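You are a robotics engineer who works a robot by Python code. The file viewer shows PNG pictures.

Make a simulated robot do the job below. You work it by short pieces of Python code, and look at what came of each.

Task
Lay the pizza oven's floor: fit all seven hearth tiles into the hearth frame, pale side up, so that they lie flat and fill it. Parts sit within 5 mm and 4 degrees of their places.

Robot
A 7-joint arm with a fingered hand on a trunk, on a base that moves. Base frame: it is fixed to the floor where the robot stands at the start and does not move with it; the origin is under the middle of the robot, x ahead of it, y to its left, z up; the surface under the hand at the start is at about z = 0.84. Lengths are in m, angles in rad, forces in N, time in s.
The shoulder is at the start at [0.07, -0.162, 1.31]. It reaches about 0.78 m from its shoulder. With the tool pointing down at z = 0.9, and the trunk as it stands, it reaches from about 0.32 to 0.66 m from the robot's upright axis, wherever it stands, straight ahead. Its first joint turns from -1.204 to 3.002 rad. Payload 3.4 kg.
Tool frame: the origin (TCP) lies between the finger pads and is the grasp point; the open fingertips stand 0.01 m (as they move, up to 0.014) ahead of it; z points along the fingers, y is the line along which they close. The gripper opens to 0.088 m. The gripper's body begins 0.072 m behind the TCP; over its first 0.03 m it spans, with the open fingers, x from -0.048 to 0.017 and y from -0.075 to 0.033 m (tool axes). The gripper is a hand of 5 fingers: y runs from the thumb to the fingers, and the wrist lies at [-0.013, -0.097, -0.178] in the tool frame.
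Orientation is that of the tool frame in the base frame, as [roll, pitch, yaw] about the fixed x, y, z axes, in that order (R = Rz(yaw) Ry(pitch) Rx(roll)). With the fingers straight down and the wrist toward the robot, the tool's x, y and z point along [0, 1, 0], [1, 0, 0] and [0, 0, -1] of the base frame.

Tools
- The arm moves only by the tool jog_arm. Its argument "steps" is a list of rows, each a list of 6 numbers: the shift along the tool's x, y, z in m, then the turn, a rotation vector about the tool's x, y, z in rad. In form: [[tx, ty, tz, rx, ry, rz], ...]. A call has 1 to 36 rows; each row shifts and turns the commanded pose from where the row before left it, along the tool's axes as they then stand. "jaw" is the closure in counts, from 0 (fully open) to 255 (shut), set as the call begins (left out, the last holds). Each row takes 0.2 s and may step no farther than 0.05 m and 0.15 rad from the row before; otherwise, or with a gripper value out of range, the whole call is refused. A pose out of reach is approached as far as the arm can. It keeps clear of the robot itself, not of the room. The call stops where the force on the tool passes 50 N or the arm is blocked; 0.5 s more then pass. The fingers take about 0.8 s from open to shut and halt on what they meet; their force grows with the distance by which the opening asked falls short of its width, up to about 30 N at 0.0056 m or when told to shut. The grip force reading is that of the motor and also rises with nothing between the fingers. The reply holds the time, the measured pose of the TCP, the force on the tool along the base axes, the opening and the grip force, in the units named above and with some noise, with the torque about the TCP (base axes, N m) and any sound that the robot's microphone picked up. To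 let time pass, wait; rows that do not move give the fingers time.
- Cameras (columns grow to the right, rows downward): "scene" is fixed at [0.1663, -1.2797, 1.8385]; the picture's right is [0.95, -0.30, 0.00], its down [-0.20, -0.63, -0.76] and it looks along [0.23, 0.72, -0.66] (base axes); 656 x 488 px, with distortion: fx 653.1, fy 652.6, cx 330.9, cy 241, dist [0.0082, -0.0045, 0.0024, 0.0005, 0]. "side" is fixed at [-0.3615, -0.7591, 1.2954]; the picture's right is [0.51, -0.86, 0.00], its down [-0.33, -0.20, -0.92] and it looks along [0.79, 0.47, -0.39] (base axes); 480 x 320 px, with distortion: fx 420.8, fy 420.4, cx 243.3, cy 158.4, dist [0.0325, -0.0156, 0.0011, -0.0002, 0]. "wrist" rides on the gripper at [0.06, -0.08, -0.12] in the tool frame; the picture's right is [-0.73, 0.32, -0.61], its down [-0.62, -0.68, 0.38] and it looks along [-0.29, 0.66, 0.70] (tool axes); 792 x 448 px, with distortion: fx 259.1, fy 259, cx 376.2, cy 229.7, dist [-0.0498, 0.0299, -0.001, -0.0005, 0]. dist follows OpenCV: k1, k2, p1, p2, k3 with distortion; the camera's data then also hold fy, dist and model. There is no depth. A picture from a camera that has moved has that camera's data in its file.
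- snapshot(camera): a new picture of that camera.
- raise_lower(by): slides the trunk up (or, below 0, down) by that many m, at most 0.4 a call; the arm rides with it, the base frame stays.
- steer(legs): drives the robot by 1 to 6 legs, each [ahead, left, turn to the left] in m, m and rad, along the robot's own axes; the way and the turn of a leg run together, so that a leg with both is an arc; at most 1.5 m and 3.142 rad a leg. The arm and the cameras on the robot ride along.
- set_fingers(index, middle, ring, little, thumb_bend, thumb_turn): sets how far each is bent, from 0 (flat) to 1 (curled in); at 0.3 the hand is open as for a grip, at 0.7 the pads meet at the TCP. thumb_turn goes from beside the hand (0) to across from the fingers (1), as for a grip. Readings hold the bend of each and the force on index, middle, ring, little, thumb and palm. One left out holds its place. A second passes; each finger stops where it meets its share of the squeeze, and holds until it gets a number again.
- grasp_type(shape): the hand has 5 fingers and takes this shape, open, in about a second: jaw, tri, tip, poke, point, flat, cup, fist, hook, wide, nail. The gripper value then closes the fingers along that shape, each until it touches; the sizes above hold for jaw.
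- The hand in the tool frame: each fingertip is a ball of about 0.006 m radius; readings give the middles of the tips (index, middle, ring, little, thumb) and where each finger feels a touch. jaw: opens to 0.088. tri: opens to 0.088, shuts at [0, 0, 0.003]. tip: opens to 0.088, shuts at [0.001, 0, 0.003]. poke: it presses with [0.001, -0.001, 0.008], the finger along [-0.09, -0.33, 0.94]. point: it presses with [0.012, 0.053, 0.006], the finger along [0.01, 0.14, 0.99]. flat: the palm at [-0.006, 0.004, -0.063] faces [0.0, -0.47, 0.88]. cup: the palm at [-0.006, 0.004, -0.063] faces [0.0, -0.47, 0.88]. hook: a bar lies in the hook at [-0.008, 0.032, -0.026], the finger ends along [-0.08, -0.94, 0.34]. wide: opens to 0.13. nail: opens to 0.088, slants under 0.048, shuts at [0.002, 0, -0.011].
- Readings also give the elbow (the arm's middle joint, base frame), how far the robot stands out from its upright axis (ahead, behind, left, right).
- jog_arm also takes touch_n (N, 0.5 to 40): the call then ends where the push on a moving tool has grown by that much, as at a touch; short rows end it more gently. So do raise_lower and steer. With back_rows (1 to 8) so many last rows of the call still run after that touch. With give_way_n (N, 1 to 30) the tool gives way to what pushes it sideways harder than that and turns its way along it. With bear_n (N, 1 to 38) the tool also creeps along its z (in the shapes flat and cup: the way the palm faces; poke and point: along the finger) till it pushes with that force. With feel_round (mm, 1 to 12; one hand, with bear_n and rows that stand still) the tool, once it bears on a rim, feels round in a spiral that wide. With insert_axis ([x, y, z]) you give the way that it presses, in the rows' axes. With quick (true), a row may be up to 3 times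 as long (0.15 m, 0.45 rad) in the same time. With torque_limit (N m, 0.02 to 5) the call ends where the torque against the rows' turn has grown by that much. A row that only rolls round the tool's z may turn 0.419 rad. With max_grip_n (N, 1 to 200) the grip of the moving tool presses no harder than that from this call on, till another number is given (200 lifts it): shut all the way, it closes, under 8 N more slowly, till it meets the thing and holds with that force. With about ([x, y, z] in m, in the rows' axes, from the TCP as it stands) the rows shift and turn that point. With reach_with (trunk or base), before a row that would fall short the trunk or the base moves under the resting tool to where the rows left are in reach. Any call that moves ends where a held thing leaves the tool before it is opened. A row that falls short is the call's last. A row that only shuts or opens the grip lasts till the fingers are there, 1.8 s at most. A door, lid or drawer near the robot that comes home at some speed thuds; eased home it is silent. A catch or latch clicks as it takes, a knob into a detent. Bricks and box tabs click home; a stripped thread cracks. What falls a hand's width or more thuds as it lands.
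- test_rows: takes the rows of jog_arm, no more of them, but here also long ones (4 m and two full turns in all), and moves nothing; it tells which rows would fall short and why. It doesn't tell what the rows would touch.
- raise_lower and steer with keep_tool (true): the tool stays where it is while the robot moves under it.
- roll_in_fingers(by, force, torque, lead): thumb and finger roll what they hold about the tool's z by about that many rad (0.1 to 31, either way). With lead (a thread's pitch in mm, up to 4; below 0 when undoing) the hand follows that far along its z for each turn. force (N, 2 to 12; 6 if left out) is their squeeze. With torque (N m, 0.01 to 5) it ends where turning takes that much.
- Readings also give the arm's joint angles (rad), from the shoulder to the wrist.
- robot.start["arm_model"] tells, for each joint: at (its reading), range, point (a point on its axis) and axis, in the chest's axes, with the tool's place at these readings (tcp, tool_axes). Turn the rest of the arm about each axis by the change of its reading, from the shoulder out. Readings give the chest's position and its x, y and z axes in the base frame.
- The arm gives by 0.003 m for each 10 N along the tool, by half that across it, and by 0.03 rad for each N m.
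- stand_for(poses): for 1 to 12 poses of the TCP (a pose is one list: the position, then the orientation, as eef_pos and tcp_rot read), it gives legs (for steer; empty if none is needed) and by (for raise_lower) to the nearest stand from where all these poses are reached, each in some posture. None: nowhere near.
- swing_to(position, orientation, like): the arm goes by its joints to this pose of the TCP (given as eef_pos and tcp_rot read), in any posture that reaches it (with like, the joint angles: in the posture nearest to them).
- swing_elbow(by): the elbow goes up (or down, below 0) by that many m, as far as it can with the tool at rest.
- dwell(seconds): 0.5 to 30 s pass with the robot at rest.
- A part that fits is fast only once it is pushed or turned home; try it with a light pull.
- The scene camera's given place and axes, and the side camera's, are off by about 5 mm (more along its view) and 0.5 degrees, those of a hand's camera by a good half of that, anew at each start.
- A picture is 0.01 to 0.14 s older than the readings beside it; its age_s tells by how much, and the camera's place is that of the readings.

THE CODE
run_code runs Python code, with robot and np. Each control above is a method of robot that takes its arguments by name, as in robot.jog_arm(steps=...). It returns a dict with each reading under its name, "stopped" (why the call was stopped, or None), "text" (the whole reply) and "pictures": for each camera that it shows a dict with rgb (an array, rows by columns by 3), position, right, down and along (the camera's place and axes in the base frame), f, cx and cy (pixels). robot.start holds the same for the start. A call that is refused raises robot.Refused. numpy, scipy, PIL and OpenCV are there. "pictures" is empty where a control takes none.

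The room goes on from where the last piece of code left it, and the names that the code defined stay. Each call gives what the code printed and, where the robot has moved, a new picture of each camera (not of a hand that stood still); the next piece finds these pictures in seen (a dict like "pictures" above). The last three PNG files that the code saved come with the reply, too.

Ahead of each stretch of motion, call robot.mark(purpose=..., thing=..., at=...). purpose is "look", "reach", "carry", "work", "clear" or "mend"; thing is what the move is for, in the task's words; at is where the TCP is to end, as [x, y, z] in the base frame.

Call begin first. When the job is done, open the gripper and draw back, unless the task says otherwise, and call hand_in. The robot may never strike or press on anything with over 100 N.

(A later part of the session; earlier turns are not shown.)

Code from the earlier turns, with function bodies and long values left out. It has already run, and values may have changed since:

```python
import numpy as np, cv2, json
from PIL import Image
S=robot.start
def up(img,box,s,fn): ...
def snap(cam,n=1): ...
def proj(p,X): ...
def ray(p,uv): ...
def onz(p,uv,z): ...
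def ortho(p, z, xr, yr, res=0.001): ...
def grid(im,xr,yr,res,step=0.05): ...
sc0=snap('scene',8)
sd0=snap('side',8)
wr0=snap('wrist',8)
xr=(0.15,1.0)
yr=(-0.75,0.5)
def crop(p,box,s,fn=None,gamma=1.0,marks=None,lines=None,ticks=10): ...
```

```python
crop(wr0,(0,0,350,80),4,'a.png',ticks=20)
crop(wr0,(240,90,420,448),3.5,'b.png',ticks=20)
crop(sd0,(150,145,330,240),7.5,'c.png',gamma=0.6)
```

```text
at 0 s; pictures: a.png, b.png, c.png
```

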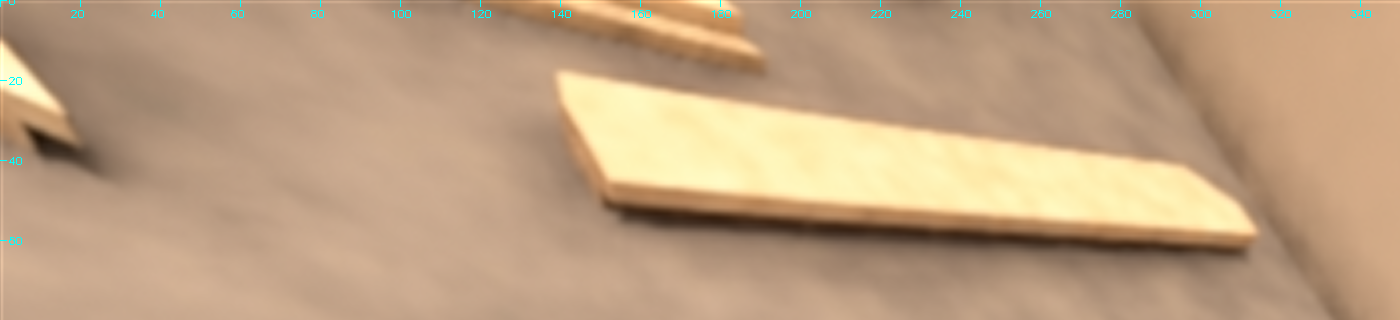

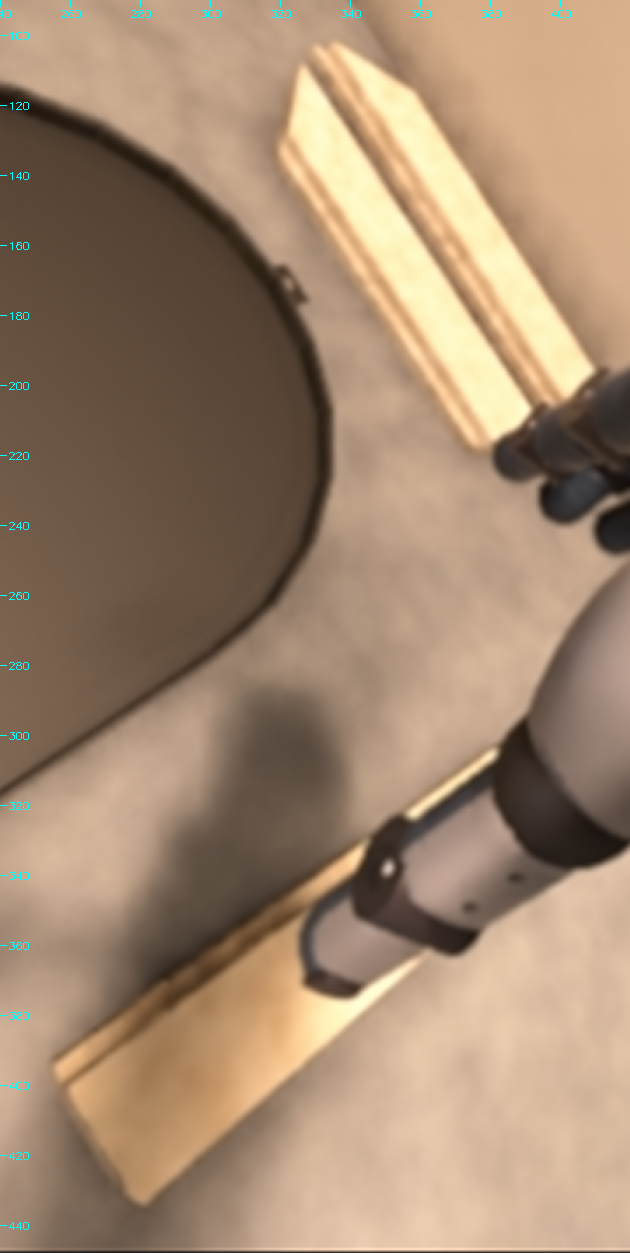

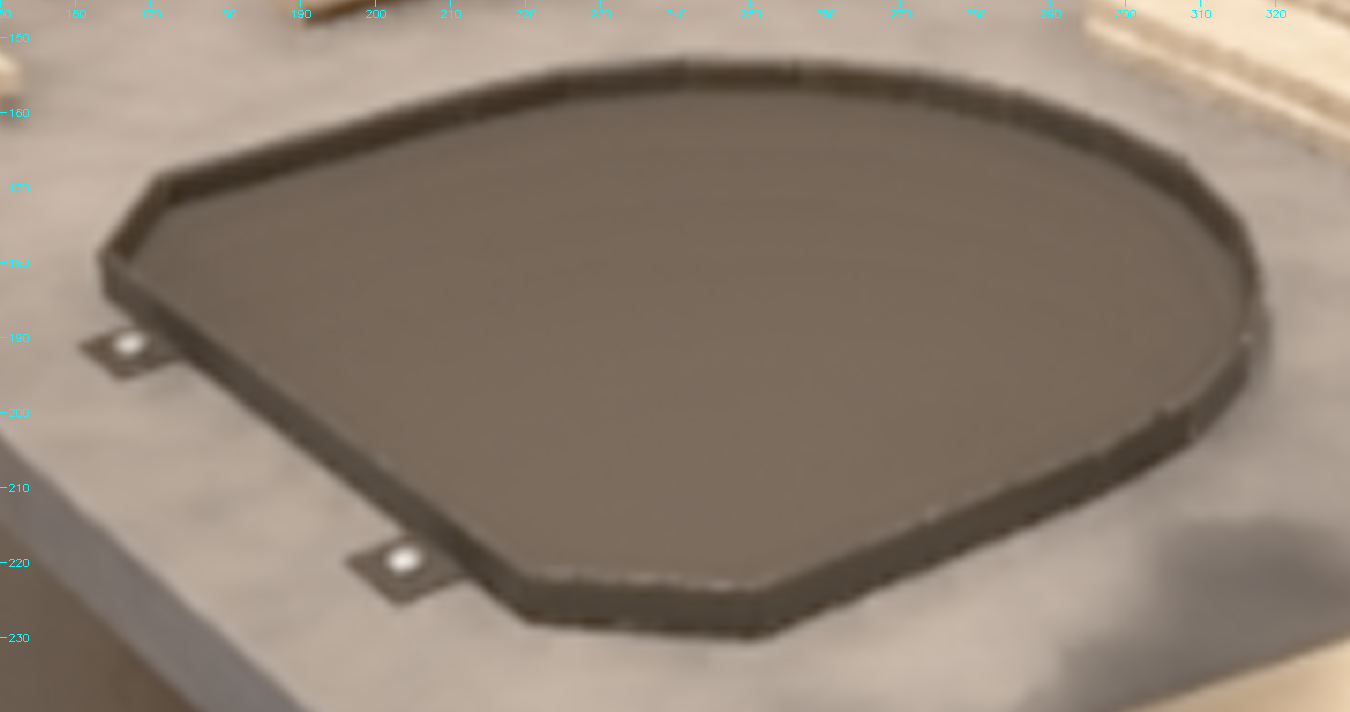

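```python
from scipy.optimize import least_squares
from scipy.spatial.transform import Rotation as Rot
def adj(p,d):
    # d: 3 shift (camera axes), 3 rotvec (camera axes)
    Rm=np.stack([p['right'],p['down'],p['along']],1)
    U,_,Vt=np.linalg.svd(Rm); Rm=U@Vt
    q=dict(p); q['position']=np.asarray(p['position'])+Rm@d[:3]
    R2=Rm@Rot.from_rotvec(d[3:6]).as_matrix()
    q['right'],q['down'],q['along']=R2[:,0],R2[:,1],R2[:,2]
    return q
pts={ # name: (level, scene, side, wrist)
'G0':('T',(284.6,151.8),(118.3,131),None),'G1':('T',(271.2,206.0),(152.8,153.8),(16.5,28.5)),
'A0':('T',(305.2,178),(156,137),None),'A1':('T',(326.3,167.6),(164.5,128.5),None),'A2':('T',(348.5,169),(182,125),None),'A3':('T',(365.8,181.8),(202.5,127),None),
'B0':('T',(341.8,153.8),(163.5,121),None),'B1':('T',(436.3,158.3),(226.7,107.8),None),'B2':('T',(418.3,168.6),(223.3,113.5),None),'B3':('T',(356,165.5),(181,122.7),None),
'E0':('T',(327,192.5),(184.5,137.7),(139,17.7)),'E1':('T',(455,197),(266,116.3),(295.5,41)),'E2':('T',(467,204),(276,117),(309.5,51)),'E3':('T',(468,209.5),(280.7,119.3),(314,58)),'E4':('T',(322.5,204),(190.7,143),(152,45.5)),
'F0':('T',(440.4,247.8),(295.5,135.3),(326.3,108)),'F1':('T',(418.5,261.3),(295,145),(322,129)),'F2':('T',(420.3,344),(361.7,172),None),'F3':('T',(446.8,357.3),(385.5,171),None),
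'C0':('T',(459.2,244.7),(302.5,131.2),(335,101.5)),'C1':('T',(482.7,261),(326,132),(358,115.5)),'C2':('T',(492.5,349.7),(398,158),None),'C3':('T',(467.3,358.5),(393.7,166),None),
'D0':('T',(215.5,376),(276.5,247.8),(259,400)),'D1':('T',(407.7,416.2),(420.3,201),None),'D2':('T',(404.5,432.5),(433.3,208),None),'D3':('T',(393.5,438.3),(434.8,213.7),None),'D4':('T',(209.5,398),(295,262.7),(280.8,434.5)),
't0':('B',(231.8,254.8),(160.3,191),(33.5,175.7)),'t1':('B',(229,263.2),(166.5,195.5),(51,196.7)),'t2':('B',(216,305),(196,220),(122,294.3)),'t3':('B',(213,315.3),(203.3,225.6),(136,313.7)),
'r0':('R',(243,243),(163,179),(46.5,143)),'r1':('R',None,(171,168.3),(80.5,109.7)),'r2':('R',(220.3,321),(220,222),(172,321.3)),'r3':('R',(237,339.7),(251.5,223.7),(228,327.3)),
}
names=list(pts); cams=[sc0,sd0,wr0]
def unpack(x):
    return x[:18].reshape(3,6),dict(zip('TBR',x[18:21])),x[21:].reshape(-1,2)
def res(x):
    d,zs,xy=unpack(x); r=[]
    cs=[adj(c,dd) for c,dd in zip(cams,d)]
    for n,q in zip(names,xy):
        X=np.array([q[0],q[1],zs[pts[n][0]]])
        for c,uv in zip(cs,pts[n][1:]):
            if uv is not None: r+=list((proj(c,X)-uv)/0.5)
    for i,s in enumerate([1,1,0.55]):
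        r+=list(d[i,:3]/(np.array([.003,.003,.005])*s))+list(d[i,3:]/(0.006*s))
    return np.array(r)
x0=np.r_[np.zeros(18),0.86,0.84,0.85,np.array([onz(sc0 if pts[n][1] else wr0,pts[n][1] or pts[n][3],0.86)[0,:2] for n in names]).ravel()]
o=least_squares(res,x0,loss='soft_l1')
d,zs,xy=unpack(o.x); print(d.round(4),zs,np.sqrt(np.mean(o.fun**2)))
XY=dict(zip(names,xy))
for n in names: print(n,XY[n].round(4))
dist=lambda a,b:np.linalg.norm(XY[a]-XY[b]).round(4)
for a,b in['G0 G1'.split(),'A0 A3'.split(),'A1 A2'.split(),'B0 B1'.split(),'B2 B3'.split(),'E0 E1'.split(),'E3 E4'.split(),'F0 F3'.split(),'F1 F2'.split(),'C0 C3'.split(),'C1 C2'.split(),'D0 D1'.split(),'D3 D4'.split(),'r0 r1'.split(),'r0 r2'.split(),'r2 r3'.split(),'r1 r3'.split()]: 
    v=XY[b]-XY[a]; print(a,b,dist(a,b),np.degrees(np.arctan2(v[1],v[0])).round(1))
dcam=d.copy()
```

```text
[[ 0.0007 -0.0007  0.001   0.0058  0.0054 -0.0058]
 [ 0.0032  0.0023  0.001  -0.0045  0.0012  0.0037]
 [-0.0002 -0.0002 -0.0037  0.      0.0007  0.0031]] {'T': np.float64(0.8606913348715453), 'B': np.float64(0.8402713436275374), 'R': np.float64(0.854494952705014)} 0.7070449041791964
G0 [0.5088 0.202 ]
G1 [ 0.419  -0.0184]
A0 [0.5285 0.0661]
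A1 [0.5961 0.0939]
A2 [0.6505 0.0699]
A3 [0.6735 0.0021]
B0 [0.6558 0.1468]
B1 [0.8936 0.051 ]
B2 [0.8274 0.021 ]
B3 [0.6738 0.0838]
E0 [ 0.565  -0.0127]
E1 [ 0.8661 -0.1224]
E2 [ 0.8813 -0.1572]
E3 [ 0.8732 -0.1779]
E4 [ 0.5383 -0.0558]
F0 [ 0.7482 -0.2896]
F1 [ 0.6805 -0.3178]
F2 [ 0.5909 -0.5367]
F3 [ 0.626  -0.5828]
C0 [ 0.7945 -0.2915]
C1 [ 0.8209 -0.3563]
C2 [ 0.7189 -0.5918]
C3 [ 0.6628 -0.5955]
D0 [ 0.1999 -0.4971]
D1 [ 0.5045 -0.6825]
D2 [ 0.4867 -0.7107]
D3 [ 0.4644 -0.7161]
D4 [ 0.1793 -0.5426]
t0 [ 0.2928 -0.1513]
t1 [ 0.2824 -0.177 ]
t2 [ 0.2315 -0.2991]
t3 [ 0.2213 -0.3245]
r0 [ 0.3245 -0.1336]
r1 [ 0.381 -0.11 ]
r2 [ 0.2298 -0.3592]
r3 [ 0.2533 -0.4157]
G0 G1 0.238 -112.2
A0 A3 0.1585 -23.8
A1 A2 0.0594 -23.8
B0 B1 0.2564 -21.9
B2 B3 0.1659 157.8
E0 E1 0.3205 -20.0
E3 E4 0.3565 160.0
F0 F3 0.3176 -112.6
F1 F2 0.2365 -112.3
C0 C3 0.3312 -113.4
C1 C2 0.2567 -113.4
D0 D1 0.3566 -31.3
D3 D4 0.3338 148.7
r0 r1 0.0613 22.6
r0 r2 0.2446 -112.8
r2 r3 0.0612 -67.4
r1 r3 0.3313 -112.7
at 0 s; pictures: none, as the robot has not moved
```

```python
def Rdown(yaw_y):
    a=np.radians(yaw_y); y=np.array([np.cos(a),np.sin(a),0]); z=np.array([0,0,-1.]); return np.stack([np.cross(y,z),y,z],1)
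def rpy(R): return Rot.from_matrix(R).as_euler('xyz')
def Rof(r): return Rot.from_euler('xyz',r).as_matrix()
def pose(p,yy): return list(map(float,p))+list(map(float,rpy(Rdown(yy))))
print(rpy(Rdown(0)))
picks={'A':((0.612,0.055),-113.8),'B':((0.765,0.075),68),'C':((0.748,-0.458),156.6),'D':((0.338,-0.612),58.7),'E':((0.708,-0.092),70),'F':((0.66,-0.43),157.5),'G':((0.445,0.10),157.8)}
for k,(p,n) in picks.items():
    for opt,yy in ((1,n),(2,n-180)):
        r=robot.stand_for(poses=[pose((*p,0.865),yy),pose((*p,0.93),yy)])
        print(k,opt,round((yy+180)%360-180),r['text'])
for p in[(0.36,-0.15),(0.40,-0.28),(0.47,-0.44)]:
    for yy in(-67.7,112.3):
        print(p,yy,robot.stand_for(poses=[pose((*p,0.865),yy),pose((*p,0.93),yy)])['text'])
```

```text
[3.14159265 0.         1.57079633]
A 1 -114 legs: [[0.15, 0.075, 0.0], [0.0, 0.0, 0.262]]
by: -0.1
A 2 66 legs: [[0.15, 0.075, 0.0]]
by: 0.0
B 1 68 legs: [[0.225, 0.0, 0.0], [0.0, 0.0, 0.262]]
by: -0.1
B 2 -112 legs: [[0.6, 0.675, 0.0]]
by: 0.0
C 1 157 legs: None
by: None
C 2 -23 legs: [[0.225, -0.075, 0.0]]
by: -0.1
D 1 59 legs: [[0.075, -0.15, 0.0]]
by: -0.1
D 2 -121 legs: [[0.075, -0.075, 0.0]]
by: 0.0
E 1 70 legs: [[0.225, 0.0, 0.0]]
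by: -0.1
E 2 -110 legs: [[0.225, 0.0, 0.0], [0.0, 0.0, 0.262]]
by: -0.1
F 1 158 legs: [[0.225, -0.15, 0.0]]
by: -0.1
F 2 -22 legs: [[0.15, 0.0, 0.0]]
by: -0.1
G 1 158 legs: [[0.075, 0.075, 0.0]]
by: -0.1
G 2 -22 legs: []
by: -0.1
(0.36, -0.15) -67.7 legs: []
by: -0.1
(0.36, -0.15) 112.3 legs: []
by: 0.0
(0.4, -0.28) -67.7 legs: []
by: 0.0
(0.4, -0.28) 112.3 legs: []
by: -0.1
(0.47, -0.44) -67.7 legs: []
by: -0.1
(0.47, -0.44) 112.3 legs: [[0.15, -0.15, 0.0]]
by: 0.0
at 0 s; pictures: scene, wrist, side
```

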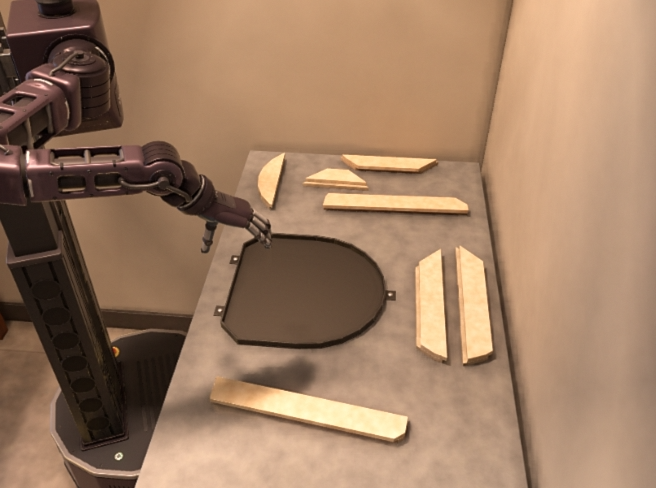

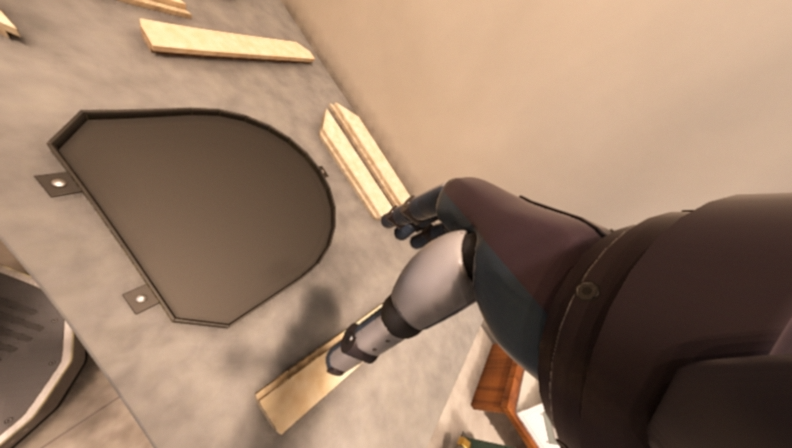

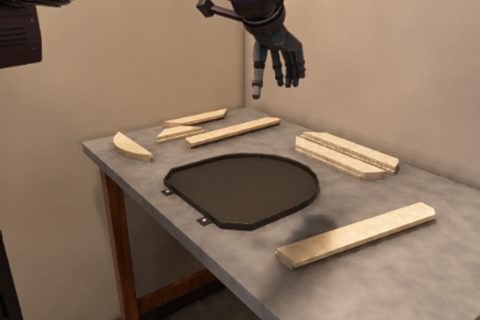

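```python
sc=adj(sc0,dcam[0]); sd=adj(sd0,dcam[1]); wr=adj(wr0,dcam[2])
crop(sc0,(0,0,260,488),2.6,'a.png',gamma=0.55,ticks=20)
crop(sd0,(0,0,480,320),2.8,'b.png',gamma=0.55,ticks=20)
crop(wr0,(0,200,600,448),2.3,'c.png',gamma=0.7,ticks=20)
```

```text
at 0 s; pictures: a.png, b.png, c.png
```

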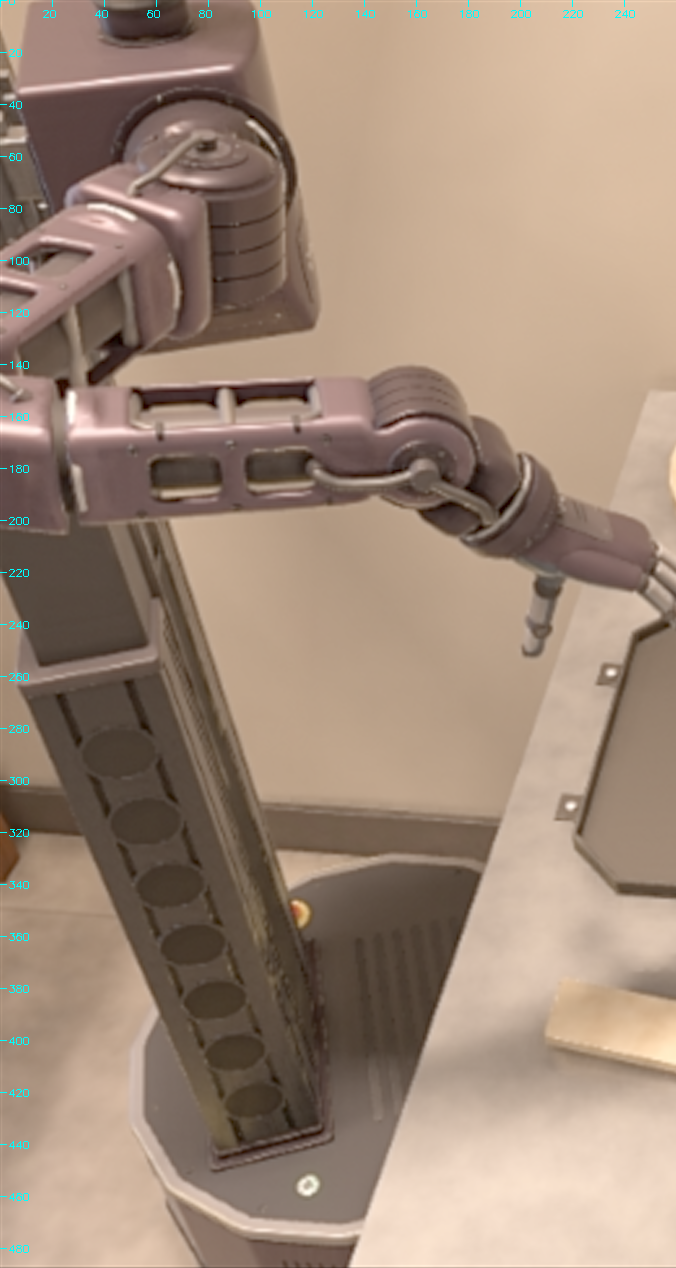

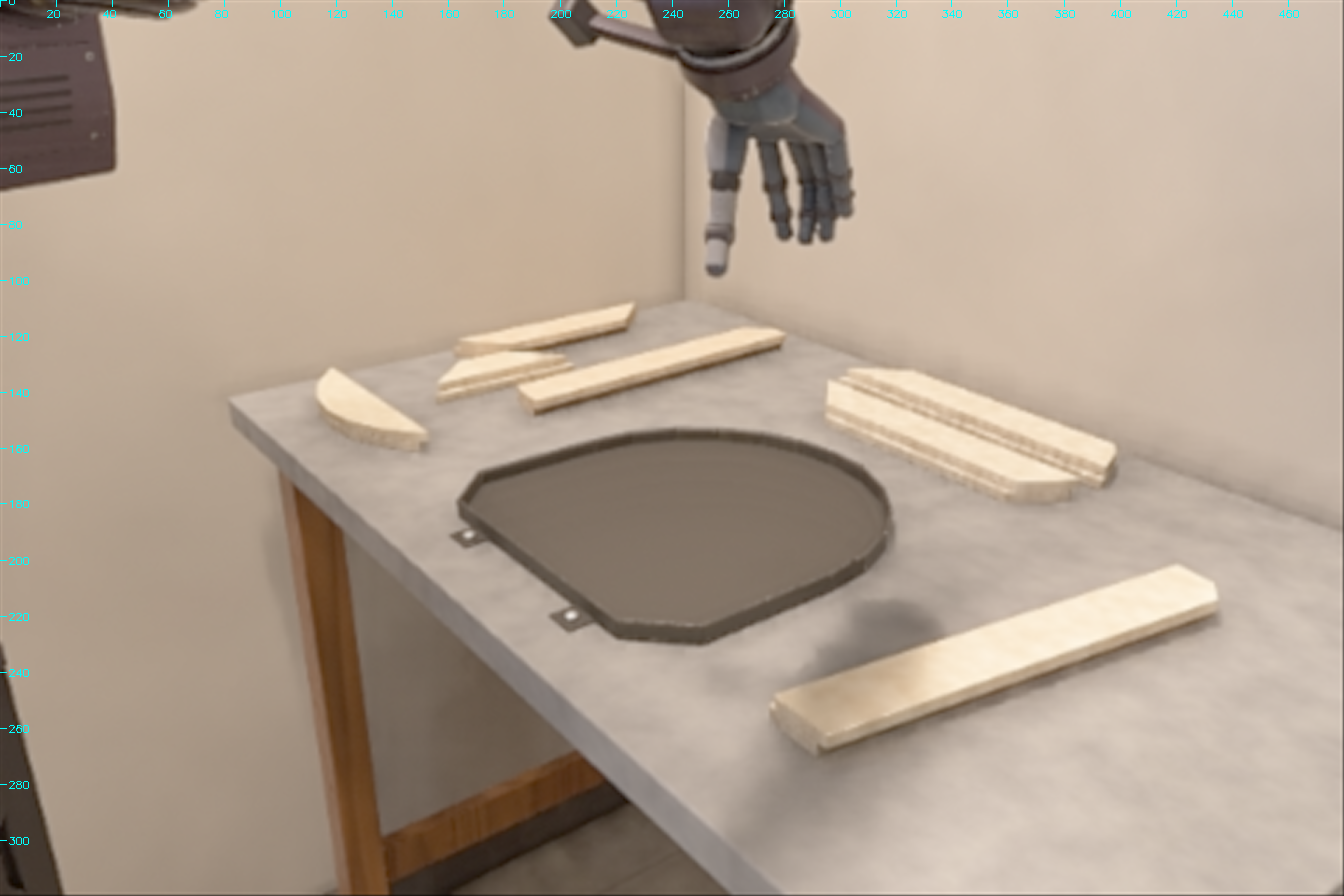

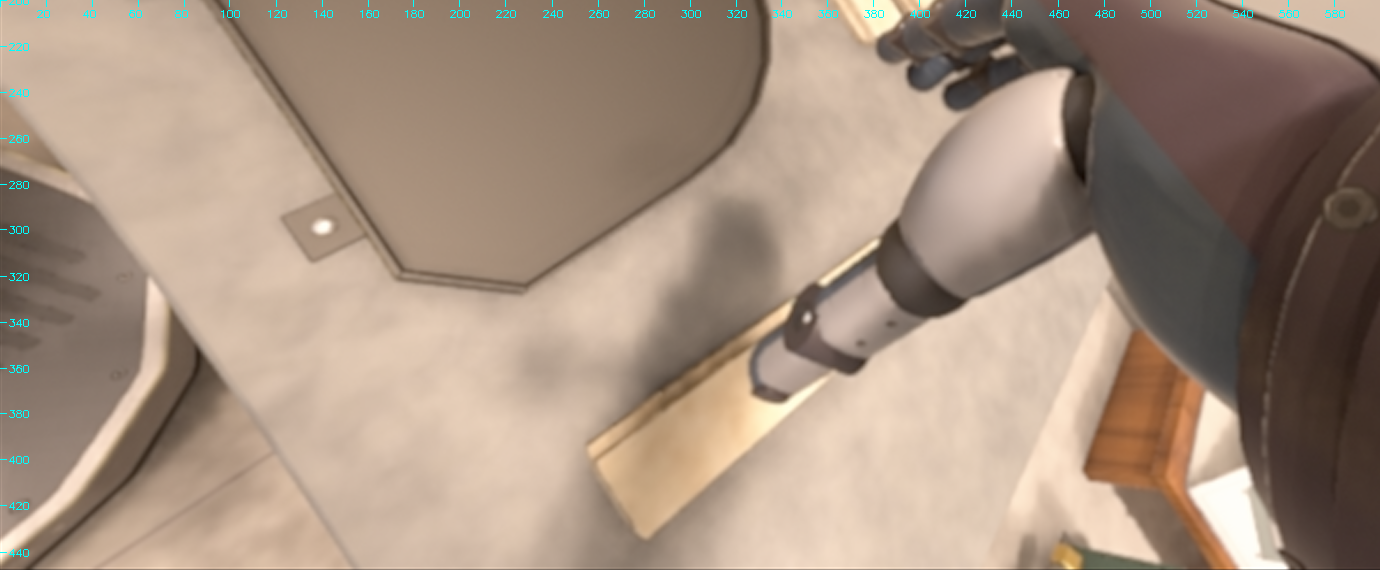

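```python
def tri(obs):
    A=np.zeros((3,3));b=np.zeros(3)
    for p,uv in obs:
        d=ray(p,uv)[0];M=np.eye(3)-np.outer(d,d);A+=M;b+=M@p['position']
    return np.linalg.solve(A,b)
PH=np.radians(-22.7); U=np.array([np.cos(PH),np.sin(PH),0]); V=np.array([-np.sin(PH),np.cos(PH),0])
uv_=lambda X:np.round([X@U,X@V,X[2]],3)
print('table corners',[ (q.round(3),uv_(q)) for q in onz(sc,[(249,150),(478.5,162),(135,487),(527,487)],0.84)])
print('table right end',[(q.round(3),uv_(q)) for q in onz(wr,[(430,440),(482,325)],0.84)])
print('wall foot',[(q.round(3),uv_(q)) for q in onz(sc,[(10,320),(100,326),(180,331)],0.0)])
print('wall foot side',[(q.round(3),uv_(q)) for q in onz(sd,[(163,318),(222,287)],0.0)])
for z in(0.2,0.25,0.3): print('column foot',z,onz(sc,[(84,445),(123,434)],z).round(3).tolist(),'base',onz(sc,[(50,420),(95,470),(150,330)],z).round(3).tolist())
print('chest corner',tri([(sc,(121,125)),(sd,(41,60))]))
# leg: on plane u=0.31
for uvp in[(100,170),(122,192),(122,318),(137,318)]:
    d=ray(sd,uvp)[0];o=sd['position']
    for uu in(0.30,0.33): print(uvp,uv_(o+d*(uu-o@U)/(d@U)),end=' ')
    print()
AM=S['arm_model']; q0=np.array(AM['at']); PT=np.array(AM['point']); AX=np.array(AM['axis']); AX/=np.linalg.norm(AX,axis=1,keepdims=True); RG=np.array(AM['range'])
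T0=np.array(AM['tcp']); R0=np.array(AM['tool_axes']).T
def rodr(a,t):
    K=np.array([[0,-a[2],a[1]],[a[2],0,-a[0]],[-a[1],a[0],0]]); return np.eye(3)+np.sin(t)*K+(1-np.cos(t))*K@K
def fk(q,full=False):
    R=np.eye(3);t=np.zeros(3);ps=[];ax=[]
    for i in range(7):
        ps.append(R@PT[i]+t); ax.append(R@AX[i])
        Ri=rodr(AX[i],q[i]-q0[i]); ti=PT[i]-Ri@PT[i]
        t=R@ti+t; R=R@Ri
    if full: return R@T0+t,R@R0,np.array(ps),np.array(ax)
    return R@T0+t,R@R0
print(fk(q0))
```

```text
table corners [(array([0.423, 0.27 , 0.84 ]), array([0.286, 0.413, 0.84 ])), (array([1.012, 0.029, 0.84 ]), array([0.923, 0.418, 0.84 ])), (array([ 0.036, -0.663,  0.84 ]), array([ 0.289, -0.598,  0.84 ])), (array([ 0.646, -0.852,  0.84 ]), array([ 0.924, -0.537,  0.84 ]))]
table right end [(array([ 0.257, -0.822,  0.84 ]), array([ 0.555, -0.659,  0.84 ])), (array([ 0.555, -0.95 ,  0.84 ]), array([ 0.879, -0.663,  0.84 ]))]
wall foot [(array([-0.467,  0.68 ,  0.   ]), array([-0.694,  0.447,  0.   ])), (array([-0.146,  0.549,  0.   ]), array([-0.347,  0.45 ,  0.   ])), (array([0.135, 0.436, 0.   ]), array([-0.043,  0.454,  0.   ]))]
wall foot side [(array([0.636, 0.216, 0.   ]), array([0.503, 0.445, 0.   ])), (array([0.918, 0.11 , 0.   ]), array([0.804, 0.455, 0.   ]))]
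column foot 0.2 [[-0.174, -0.097, 0.2], [-0.068, -0.094, 0.2]] base [[-0.266, 0.017, 0.2], [-0.148, -0.185, 0.2], [0.045, 0.283, 0.2]]
column foot 0.25 [[-0.164, -0.133, 0.25], [-0.06, -0.13, 0.25]] base [[-0.253, -0.022, 0.25], [-0.138, -0.219, 0.25], [0.048, 0.235, 0.25]]
column foot 0.3 [[-0.154, -0.169, 0.3], [-0.053, -0.166, 0.3]] base [[-0.24, -0.062, 0.3], [-0.129, -0.252, 0.3], [0.052, 0.188, 0.3]]
chest corner [ 0.11530005 -0.06180564  1.16011539]
(100, 170) [0.3   0.32  0.776] (100, 170) [0.33  0.423 0.73 ] 
(122, 192) [0.3   0.153 0.772] (122, 192) [0.33  0.242 0.726] 
(122, 318) [0.3   0.314 0.218] (122, 318) [0.33  0.417 0.122] 
(137, 318) [0.3   0.161 0.334] (137, 318) [0.33  0.25  0.249] 
(array([ 0.27  , -0.4355, -0.1827]), array([[-4.e-04,  1.e+00, -6.e-04],
       [ 1.e+00,  4.e-04, -4.e-03],
       [-4.e-03, -6.e-04, -1.e+00]]))
at 0 s; pictures: none, as the robot has not moved
```

```python
SH=PT[1].copy(); W0=PT[5].copy()
def rodv(a,t):
    t=np.asarray(t)[...,None,None]; K=np.array([[0,-a[2],a[1]],[a[2],0,-a[0]],[-a[1],a[0],0]])
    return np.eye(3)+np.sin(t)*K+(1-np.cos(t))*(K@K)
def sp1(a,p,q):
    pp=p-(p@a)[...,None]*a; qq=q-(q@a)[...,None]*a
    return np.arctan2(np.cross(pp,qq)@a,(pp*qq).sum(-1))
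def dec3(R,a1,a2,a3,sg):
    v=R@a3; c=a1@a2
    al=(c*(a2@a3)-v@a1)/(c*c-1); be=(c*(v@a1)-a2@a3)/(c*c-1); cr=np.cross(a1,a2)
    g2=(1-al**2-be**2-2*al*be*c)/(cr@cr); g=sg*np.sqrt(np.clip(g2,0,None))
    z=al[...,None]*a1+be[...,None]*a2+g[...,None]*cr
    t2=sp1(a2,np.broadcast_to(a3,z.shape),z); t1=sp1(a1,z,v)
    R3=np.swapaxes(rodv(a1,t1)@rodv(a2,t2),-1,-2)@R
    e=np.cross(a3,a2); e/=np.linalg.norm(e)
    t3=sp1(a3,np.broadcast_to(e,z.shape),R3@e)
    return np.stack([t1,t2,t3],-1)
q4s=np.linspace(0.03,2.52,400); W4=(rodv(AX[3],q4s-q0[3])@(W0-PT[3]))+PT[3]; D4=np.linalg.norm(W4-SH,axis=1)
i0=D4.argmax(); print('reach',D4.max(),q4s[i0],D4[-1])
SG1=np.sign(AX[2]@np.cross(AX[0],AX[1])); SG2=np.sign(AX[6]@np.cross(AX[4],AX[5]))
WT=R0.T@(W0-T0)
psis=np.radians(np.arange(-180,180,5.))
def ik_all(p,R):
    W=p+R@WT; dd=np.linalg.norm(W-SH)
    if dd>D4.max() or dd<D4[-1]: return None
    q4=np.interp(-dd,-D4[i0:],q4s[i0:]); R4=rodr(AX[3],q4-q0[3]); w=R4@(W0-PT[3])+PT[3]-SH; w/=np.linalg.norm(w)
    n=(W-SH)/dd; e=PT[3]-SH; e1=e-(e@w)*w; e1/=np.linalg.norm(e1); A=np.stack([w,e1,np.cross(w,e1)],1)
    dn=np.array([0,0,-1.]); f1=dn-(dn@n)*n; f1/=np.linalg.norm(f1); B=np.stack([n,f1,np.cross(n,f1)],1)
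    Rs=rodv(n,psis)@(B@A.T)
    qs=dec3(Rs,AX[0],AX[1],AX[2],SG1)+q0[:3]
    Rw=np.swapaxes(Rs@R4,-1,-2)@(R@R0.T)
    qw=dec3(Rw,AX[4],AX[5],AX[6],SG2)+q0[4:]
    Q=np.c_[qs,np.full(len(psis),q4),qw]; mid=RG.mean(1); Q=(Q-mid+np.pi)%(2*np.pi)-np.pi+mid
    E=Rs@e+SH
    return Q,E,W
def boxd(P,lo,hi): return np.linalg.norm(np.maximum(np.maximum(np.array(lo)-P,P-np.array(hi)),0),axis=-1)
def score(p,R,stand,ret=False):
    x,y,h,cz=stand; Rb=rodr(np.array([0,0,1.]),h); o=np.array([x,y,cz])
    pc=Rb.T@(p-o); Rc=Rb.T@R
    r=ik_all(pc,Rc)
    if r is None: return -1
    Q,E,W=r
    m=np.minimum(Q-RG[:,0],RG[:,1]-Q); m[:,3]=np.minimum(m[:,3],Q[:,3]-0.35); m=m.min(1)
    t=np.linspace(0,1,5)[:,None,None]; seg=np.concatenate([E+(W-E)*t,np.broadcast_to(W+(pc-W)*t,(5,len(E),3)),SH+(E-SH)*t[2:]])
    c=np.minimum(boxd(seg,[-0.1,-0.09,-0.15],[0.115,0.09,0.15]),boxd(seg,[-0.2,-0.1,-1],[-0.06,0.1,0.1])).min(0)
    m=np.minimum(m,(c-0.06)*6); m=np.minimum(m,(E[:,2]+cz-0.98)*5)
    i=m.argmax()
    if ret: return m[i],Q[i],Rb@E[i]+o,m
    return m[i]
r=score(np.array(S['eef_pos']),Rof(S['tcp_rot']),(0,0,0,1.31),True); print(r[:3])
nn=np.array([np.cos(np.radians(-67.7)),np.sin(np.radians(-67.7))]); ch=(XY['r0']+XY['r1'])/2
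places={k:ch+nn*(0.03+0.051*i) for i,k in enumerate('ABCDEFG')}
print(places)
plan={'A':(66,112.3),'B':(68,-67.7),'C':(-23.4,112.3),'D':(58.7,-67.7),'E':(70,-67.7),'F':(-22.5,112.3),'G':(-22.2,112.3)}
import itertools,time
t0=time.time()
stands=[]
for u in np.arange(0.0,0.31,0.05):
  for v in np.arange(-0.2,0.16,0.05):
    if np.hypot(max(0.30-u,0),0.33-v)<0.29: continue
    for h in np.radians([-60,-45,-30,-15,0,15]):
      for cz in(1.15,1.22,1.31,1.38):
        X=u*U+v*V; stands.append((X[0],X[1],h,cz))
print(len(stands))
SC=np.zeros((len(stands),14))
PL=[]
for k in 'ABCDEFG':
    PL.append((np.array([*picks[k][0],0.865]),Rdown(plan[k][0]))); PL.append((np.array([*places[k],0.865]),Rdown(plan[k][1])))
for i,st in enumerate(stands):
    for j,(p,R) in enumerate(PL): SC[i,j]=score(p,R,st)
print(time.time()-t0)
def show(i): 
    st=stands[i]; X=np.array([st[0],st[1],0]); print('uv',uv_(X)[:2],'xy',np.round(st[:2],3),'h',round(np.degrees(st[2])),'z',st[3],SC[i].round(2))
for i in np.argsort(-SC.min(1))[:8]: show(i)
```

```text
reach 0.573020845606378 0.19849624060150378 0.23313557130994744
(np.float64(0.3119581306991299), array([ 0.88893439,  2.24903704, -1.34500701,  2.20131187,  1.7953972 ,
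       -0.42755605, -0.08877386]), array([-0.05860592, -0.41620337,  1.42461504]))
{'A': array([ 0.36414601, -0.14959744]), 'B': array([ 0.38349827, -0.19678313]), 'C': array([ 0.40285054, -0.24396883]), 'D': array([ 0.4222028 , -0.29115452]), 'E': array([ 0.44155506, -0.33834022]), 'F': array([ 0.46090733, -0.38552591]), 'G': array([ 0.48025959, -0.43271161])}
1080
12.232272386550903
uv [ 0.2 -0. ] xy [ 0.185 -0.077] h 15 z 1.31 [-0.42  0.14 -0.61 -0.44 -0.3   0.13  0.11 -0.35 -0.39 -0.32 -0.05  0.13
 -0.64 -0.07]
uv [ 0.25 -0.  ] xy [ 0.231 -0.096] h 15 z 1.31 [-0.39  0.17 -0.56 -0.46 -0.15  0.13  0.06 -0.3  -0.36 -0.31  0.03  0.08
 -0.74  0.08]
uv [ 0.3 -0. ] xy [ 0.277 -0.116] h 15 z 1.31 [-0.38  0.14 -0.54 -0.45 -0.07  0.2   0.08 -0.3  -0.29 -0.27  0.13  0.47
 -0.85  0.27]
uv [ 0.3 -0. ] xy [ 0.277 -0.116] h 15 z 1.38 [-0.37  0.21 -0.67 -0.38 -0.09  0.27  0.06 -0.19 -0.28 -0.15  0.11  0.21
 -0.87  0.19]
uv [ 0.25 -0.  ] xy [ 0.231 -0.096] h 0 z 1.31 [-0.55  0.12 -0.81 -0.42 -0.38  0.01  0.03 -0.28 -0.45 -0.26 -0.19 -0.05
 -0.88 -0.09]
uv [ 0.25 -0.05] xy [ 0.211 -0.143] h 15 z 1.31 [-0.5   0.13 -0.69 -0.54 -0.23  0.11  0.1  -0.38 -0.39 -0.34 -0.08 -0.03
 -0.88  0.14]
uv [ 0.3 -0. ] xy [ 0.277 -0.116] h 0 z 1.31 [-0.52  0.14 -0.75 -0.42 -0.28  0.11  0.07 -0.28 -0.45 -0.22 -0.08  0.07
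 -0.94  0.04]
uv [ 0.3  -0.05] xy [ 0.257 -0.162] h 15 z 1.31 [-0.49  0.13 -0.65 -0.55 -0.13  0.19  0.14 -0.4  -0.38 -0.31  0.05  0.
 -0.99 -0.1 ]
at 0 s; pictures: none, as the robot has not moved
```

```python
def ik_all(p,R):
    W=p+R@WT; dd=np.linalg.norm(W-SH)
    if dd>D4.max() or dd<D4[-1]: return None
    q4=np.interp(-dd,-D4[i0:],q4s[i0:]); R4=rodr(AX[3],q4-q0[3]); w=R4@(W0-PT[3])+PT[3]-SH; w/=np.linalg.norm(w)
    n=(W-SH)/dd; e=PT[3]-SH; e1=e-(e@w)*w; e1/=np.linalg.norm(e1); A=np.stack([w,e1,np.cross(w,e1)],1)
    dn=np.array([0,0,-1.]); f1=dn-(dn@n)*n; f1/=np.linalg.norm(f1); B=np.stack([n,f1,np.cross(n,f1)],1)
    Rs=rodv(n,psis)@(B@A.T)
    Rw=np.swapaxes(Rs@R4,-1,-2)@(R@R0.T)
    mid=RG.mean(1); wrap=lambda Q,m:(Q-m+np.pi)%(2*np.pi)-np.pi+m
    def best(Rm,sl,sg):
        c=[wrap(dec3(Rm,*AX[sl],s*sg)+q0[sl],mid[sl]) for s in(1,-1)]
        m=[np.minimum(x-RG[sl,0],RG[sl,1]-x).min(1) for x in c]
        return np.where((m[0]>=m[1])[:,None],c[0],c[1])
    Q=np.c_[best(Rs,slice(0,3),SG1),np.full(len(psis),q4),best(Rw,slice(4,7),SG2)]
    return Q,Rs@e+SH,W
stands=[]
for u in np.arange(0.0,0.31,0.05):
  for v in np.arange(-0.25,0.16,0.05):
    if np.hypot(max(0.30-u,0),0.33-v)<0.29: continue
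    for h in np.radians([-45,-30,-15,0,15,30]):
      for cz in(1.15,1.22,1.31,1.38):
        X=u*U+v*V; stands.append((X[0],X[1],h,cz))
SC=np.zeros((len(stands),14))
for i,st in enumerate(stands):
    for j,(p,R) in enumerate(PL): SC[i,j]=score(p,R,st)
np.set_printoptions(linewidth=200,suppress=True)
for i in np.argsort(-SC.min(1))[:8]: show(i)
for j,k in enumerate('ABCDEFG'):
    print(k)
    for i in np.argsort(-SC[:,2*j:2*j+2].min(1))[:3]: show(i)
```

```text
uv [ 0.25 -0.05] xy [ 0.211 -0.143] h 30 z 1.38 [ 0.53  0.44  0.25 -0.06  0.88  0.53  0.04 -0.07  0.73  0.03  0.65  0.89 -0.03  0.79]
uv [ 0.3  -0.05] xy [ 0.257 -0.162] h 30 z 1.38 [ 0.48  0.43  0.44 -0.07  0.73  0.47  0.15 -0.12  0.72  0.01  0.51  0.76 -0.12  0.88]
uv [ 0.2  -0.05] xy [ 0.165 -0.123] h 30 z 1.31 [ 0.65  0.21  0.42 -0.08  0.95  0.35  0.1  -0.15  0.8   0.01  0.67  0.79  0.03  0.67]
uv [ 0.2 -0. ] xy [ 0.185 -0.077] h 15 z 1.31 [ 0.56  0.23  0.36 -0.16  0.88  0.39  0.14 -0.09  0.71 -0.    0.76  0.64 -0.1   0.51]
uv [ 0.3 -0. ] xy [ 0.277 -0.116] h 30 z 1.31 [ 0.52  0.13  0.63 -0.13  0.5   0.23 -0.03 -0.09  0.62 -0.01  0.34  0.61 -0.16  0.79]
uv [ 0.25 -0.  ] xy [ 0.231 -0.096] h 15 z 1.31 [ 0.52  0.17  0.44 -0.15  0.83  0.28  0.14 -0.06  0.72  0.    0.63  0.22 -0.16  0.22]
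uv [ 0.25 -0.1 ] xy [ 0.192 -0.189] h 30 z 1.31 [ 0.55  0.2   0.31 -0.02  0.7   0.24  0.2  -0.13  0.75 -0.17  0.46  0.56 -0.07  0.72]
uv [ 0.3 -0.1] xy [ 0.238 -0.208] h 30 z 1.31 [ 0.5   0.18  0.46  0.01  0.56  0.17  0.23 -0.12  0.74 -0.18  0.3   0.13 -0.16  0.57]
A
uv [0.05 0.15] xy [0.104 0.119] h 30 z 1.38 [ 0.83  0.88 -1.    0.23 -1.    0.45 -1.    0.36 -1.    0.43 -1.   -1.    0.13 -1.  ]
uv [0.05 0.1 ] xy [0.085 0.073] h 30 z 1.38 [ 0.78  0.9  -1.    0.14 -1.    0.59 -1.    0.31 -1.    0.38 -1.   -1.    0.07 -1.  ]
uv [0.1 0.1] xy [0.131 0.054] h 30 z 1.38 [ 0.79  0.76 -1.    0.12 -1.    0.76 -1.    0.29  0.39  0.34 -0.05 -1.    0.03 -1.  ]
B
uv [0.05 0.15] xy [0.104 0.119] h 30 z 1.31 [ 0.89  0.73  0.2   0.16 -1.    0.5  -1.    0.31  0.35  0.36 -1.   -1.   -0.04 -1.  ]
uv [ 0.25 -0.15] xy [ 0.173 -0.235] h 30 z 1.22 [ 0.56 -1.    0.27  0.14  0.45 -1.    0.1  -1.    0.75 -1.    0.33  0.25 -0.11  0.4 ]
uv [ 0.3 -0.2] xy [ 0.2 -0.3] h 30 z 1.15 [ 0.49 -1.    0.21  0.11  0.4  -1.    0.2  -1.    0.7  -1.    0.06 -1.   -0.27  0.04]
C
uv [ 0.25 -0.25] xy [ 0.134 -0.327] h 30 z 1.38 [-1.    0.49 -1.    0.07  0.64  0.68  0.55  0.04 -1.    0.05  0.39  0.77 -1.    0.87]
uv [ 0.2  -0.15] xy [ 0.127 -0.216] h 30 z 1.38 [ 0.38  0.6  -1.    0.03  0.67  0.63  0.4   0.01  0.37  0.02  0.62  0.93 -0.02  0.8 ]
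uv [ 0.2  -0.05] xy [ 0.165 -0.123] h 30 z 1.38 [ 0.57  0.49 -1.   -0.04  0.66  0.62 -1.   -0.05  0.71  0.06  0.78  0.82  0.02  0.63]
D
uv [-0.   -0.15] xy [-0.058 -0.138] h 30 z 1.15 [ 0.41  0.46 -1.    0.03 -1.    0.56  0.26  0.21 -1.    0.29  0.67  0.24  0.16  0.02]
uv [ 0.   -0.25] xy [-0.096 -0.231] h 30 z 1.38 [-1.    0.65 -1.    0.17 -1.    0.65  0.26  0.21 -1.    0.25 -1.   -1.   -1.   -1.  ]
uv [ 0.   -0.25] xy [-0.096 -0.231] h 0 z 1.38 [-1.   -1.   -1.    0.06 -1.   -1.    0.24  0.21 -1.    0.26 -1.   -1.   -1.   -1.  ]
E
uv [0.05 0.15] xy [0.104 0.119] h 30 z 1.22 [ 0.65  0.48  0.65  0.01 -1.    0.49 -1.    0.32  0.6   0.47  0.29 -1.   -1.   -1.  ]
uv [0.05 0.15] xy [0.104 0.119] h 15 z 1.22 [ 0.77  0.45  0.34  0.   -1.    0.54 -1.    0.29  0.56  0.46  0.37 -0.27 -0.08 -1.  ]
uv [-0.   0.1] xy [0.039 0.092] h 30 z 1.15 [ 0.7   0.44  0.   -1.   -1.    0.38 -1.    0.25  0.4   0.44  0.23 -1.   -0.04 -1.  ]
F
uv [ 0.2  -0.05] xy [ 0.165 -0.123] h 30 z 1.38 [ 0.57  0.49 -1.   -0.04  0.66  0.62 -1.   -0.05  0.71  0.06  0.78  0.82  0.02  0.63]
uv [ 0.15 -0.15] xy [ 0.08  -0.196] h 30 z 1.38 [ 0.29  0.68 -1.    0.06  0.19  0.76  0.4   0.03 -1.    0.07  0.77  0.8   0.06  0.62]
uv [ 0.15 -0.1 ] xy [ 0.1  -0.15] h 30 z 1.38 [ 0.5   0.61 -1.    0.02  0.22  0.73  0.19  0.03  0.22  0.06  0.84  0.74  0.1   0.54]
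G
uv [ 0.05 -0.15] xy [-0.012 -0.158] h 30 z 1.31 [-0.04  0.66 -1.    0.04 -1.    0.8   0.29  0.06 -1.    0.14  0.61  0.45  0.18  0.25]
uv [ 0.15 -0.  ] xy [ 0.138 -0.058] h 30 z 1.15 [ 0.46 -1.    0.71 -1.    0.84  0.12 -0.1  -1.    0.7  -1.    0.61  0.47  0.18  0.3 ]
uv [ 0.05 -0.2 ] xy [-0.031 -0.204] h 30 z 1.15 [ 0.36  0.38 -1.    0.04  0.09  0.52  0.5   0.11 -1.    0.2   0.54  0.48  0.16  0.31]
at 0 s; pictures: none, as the robot has not moved
```

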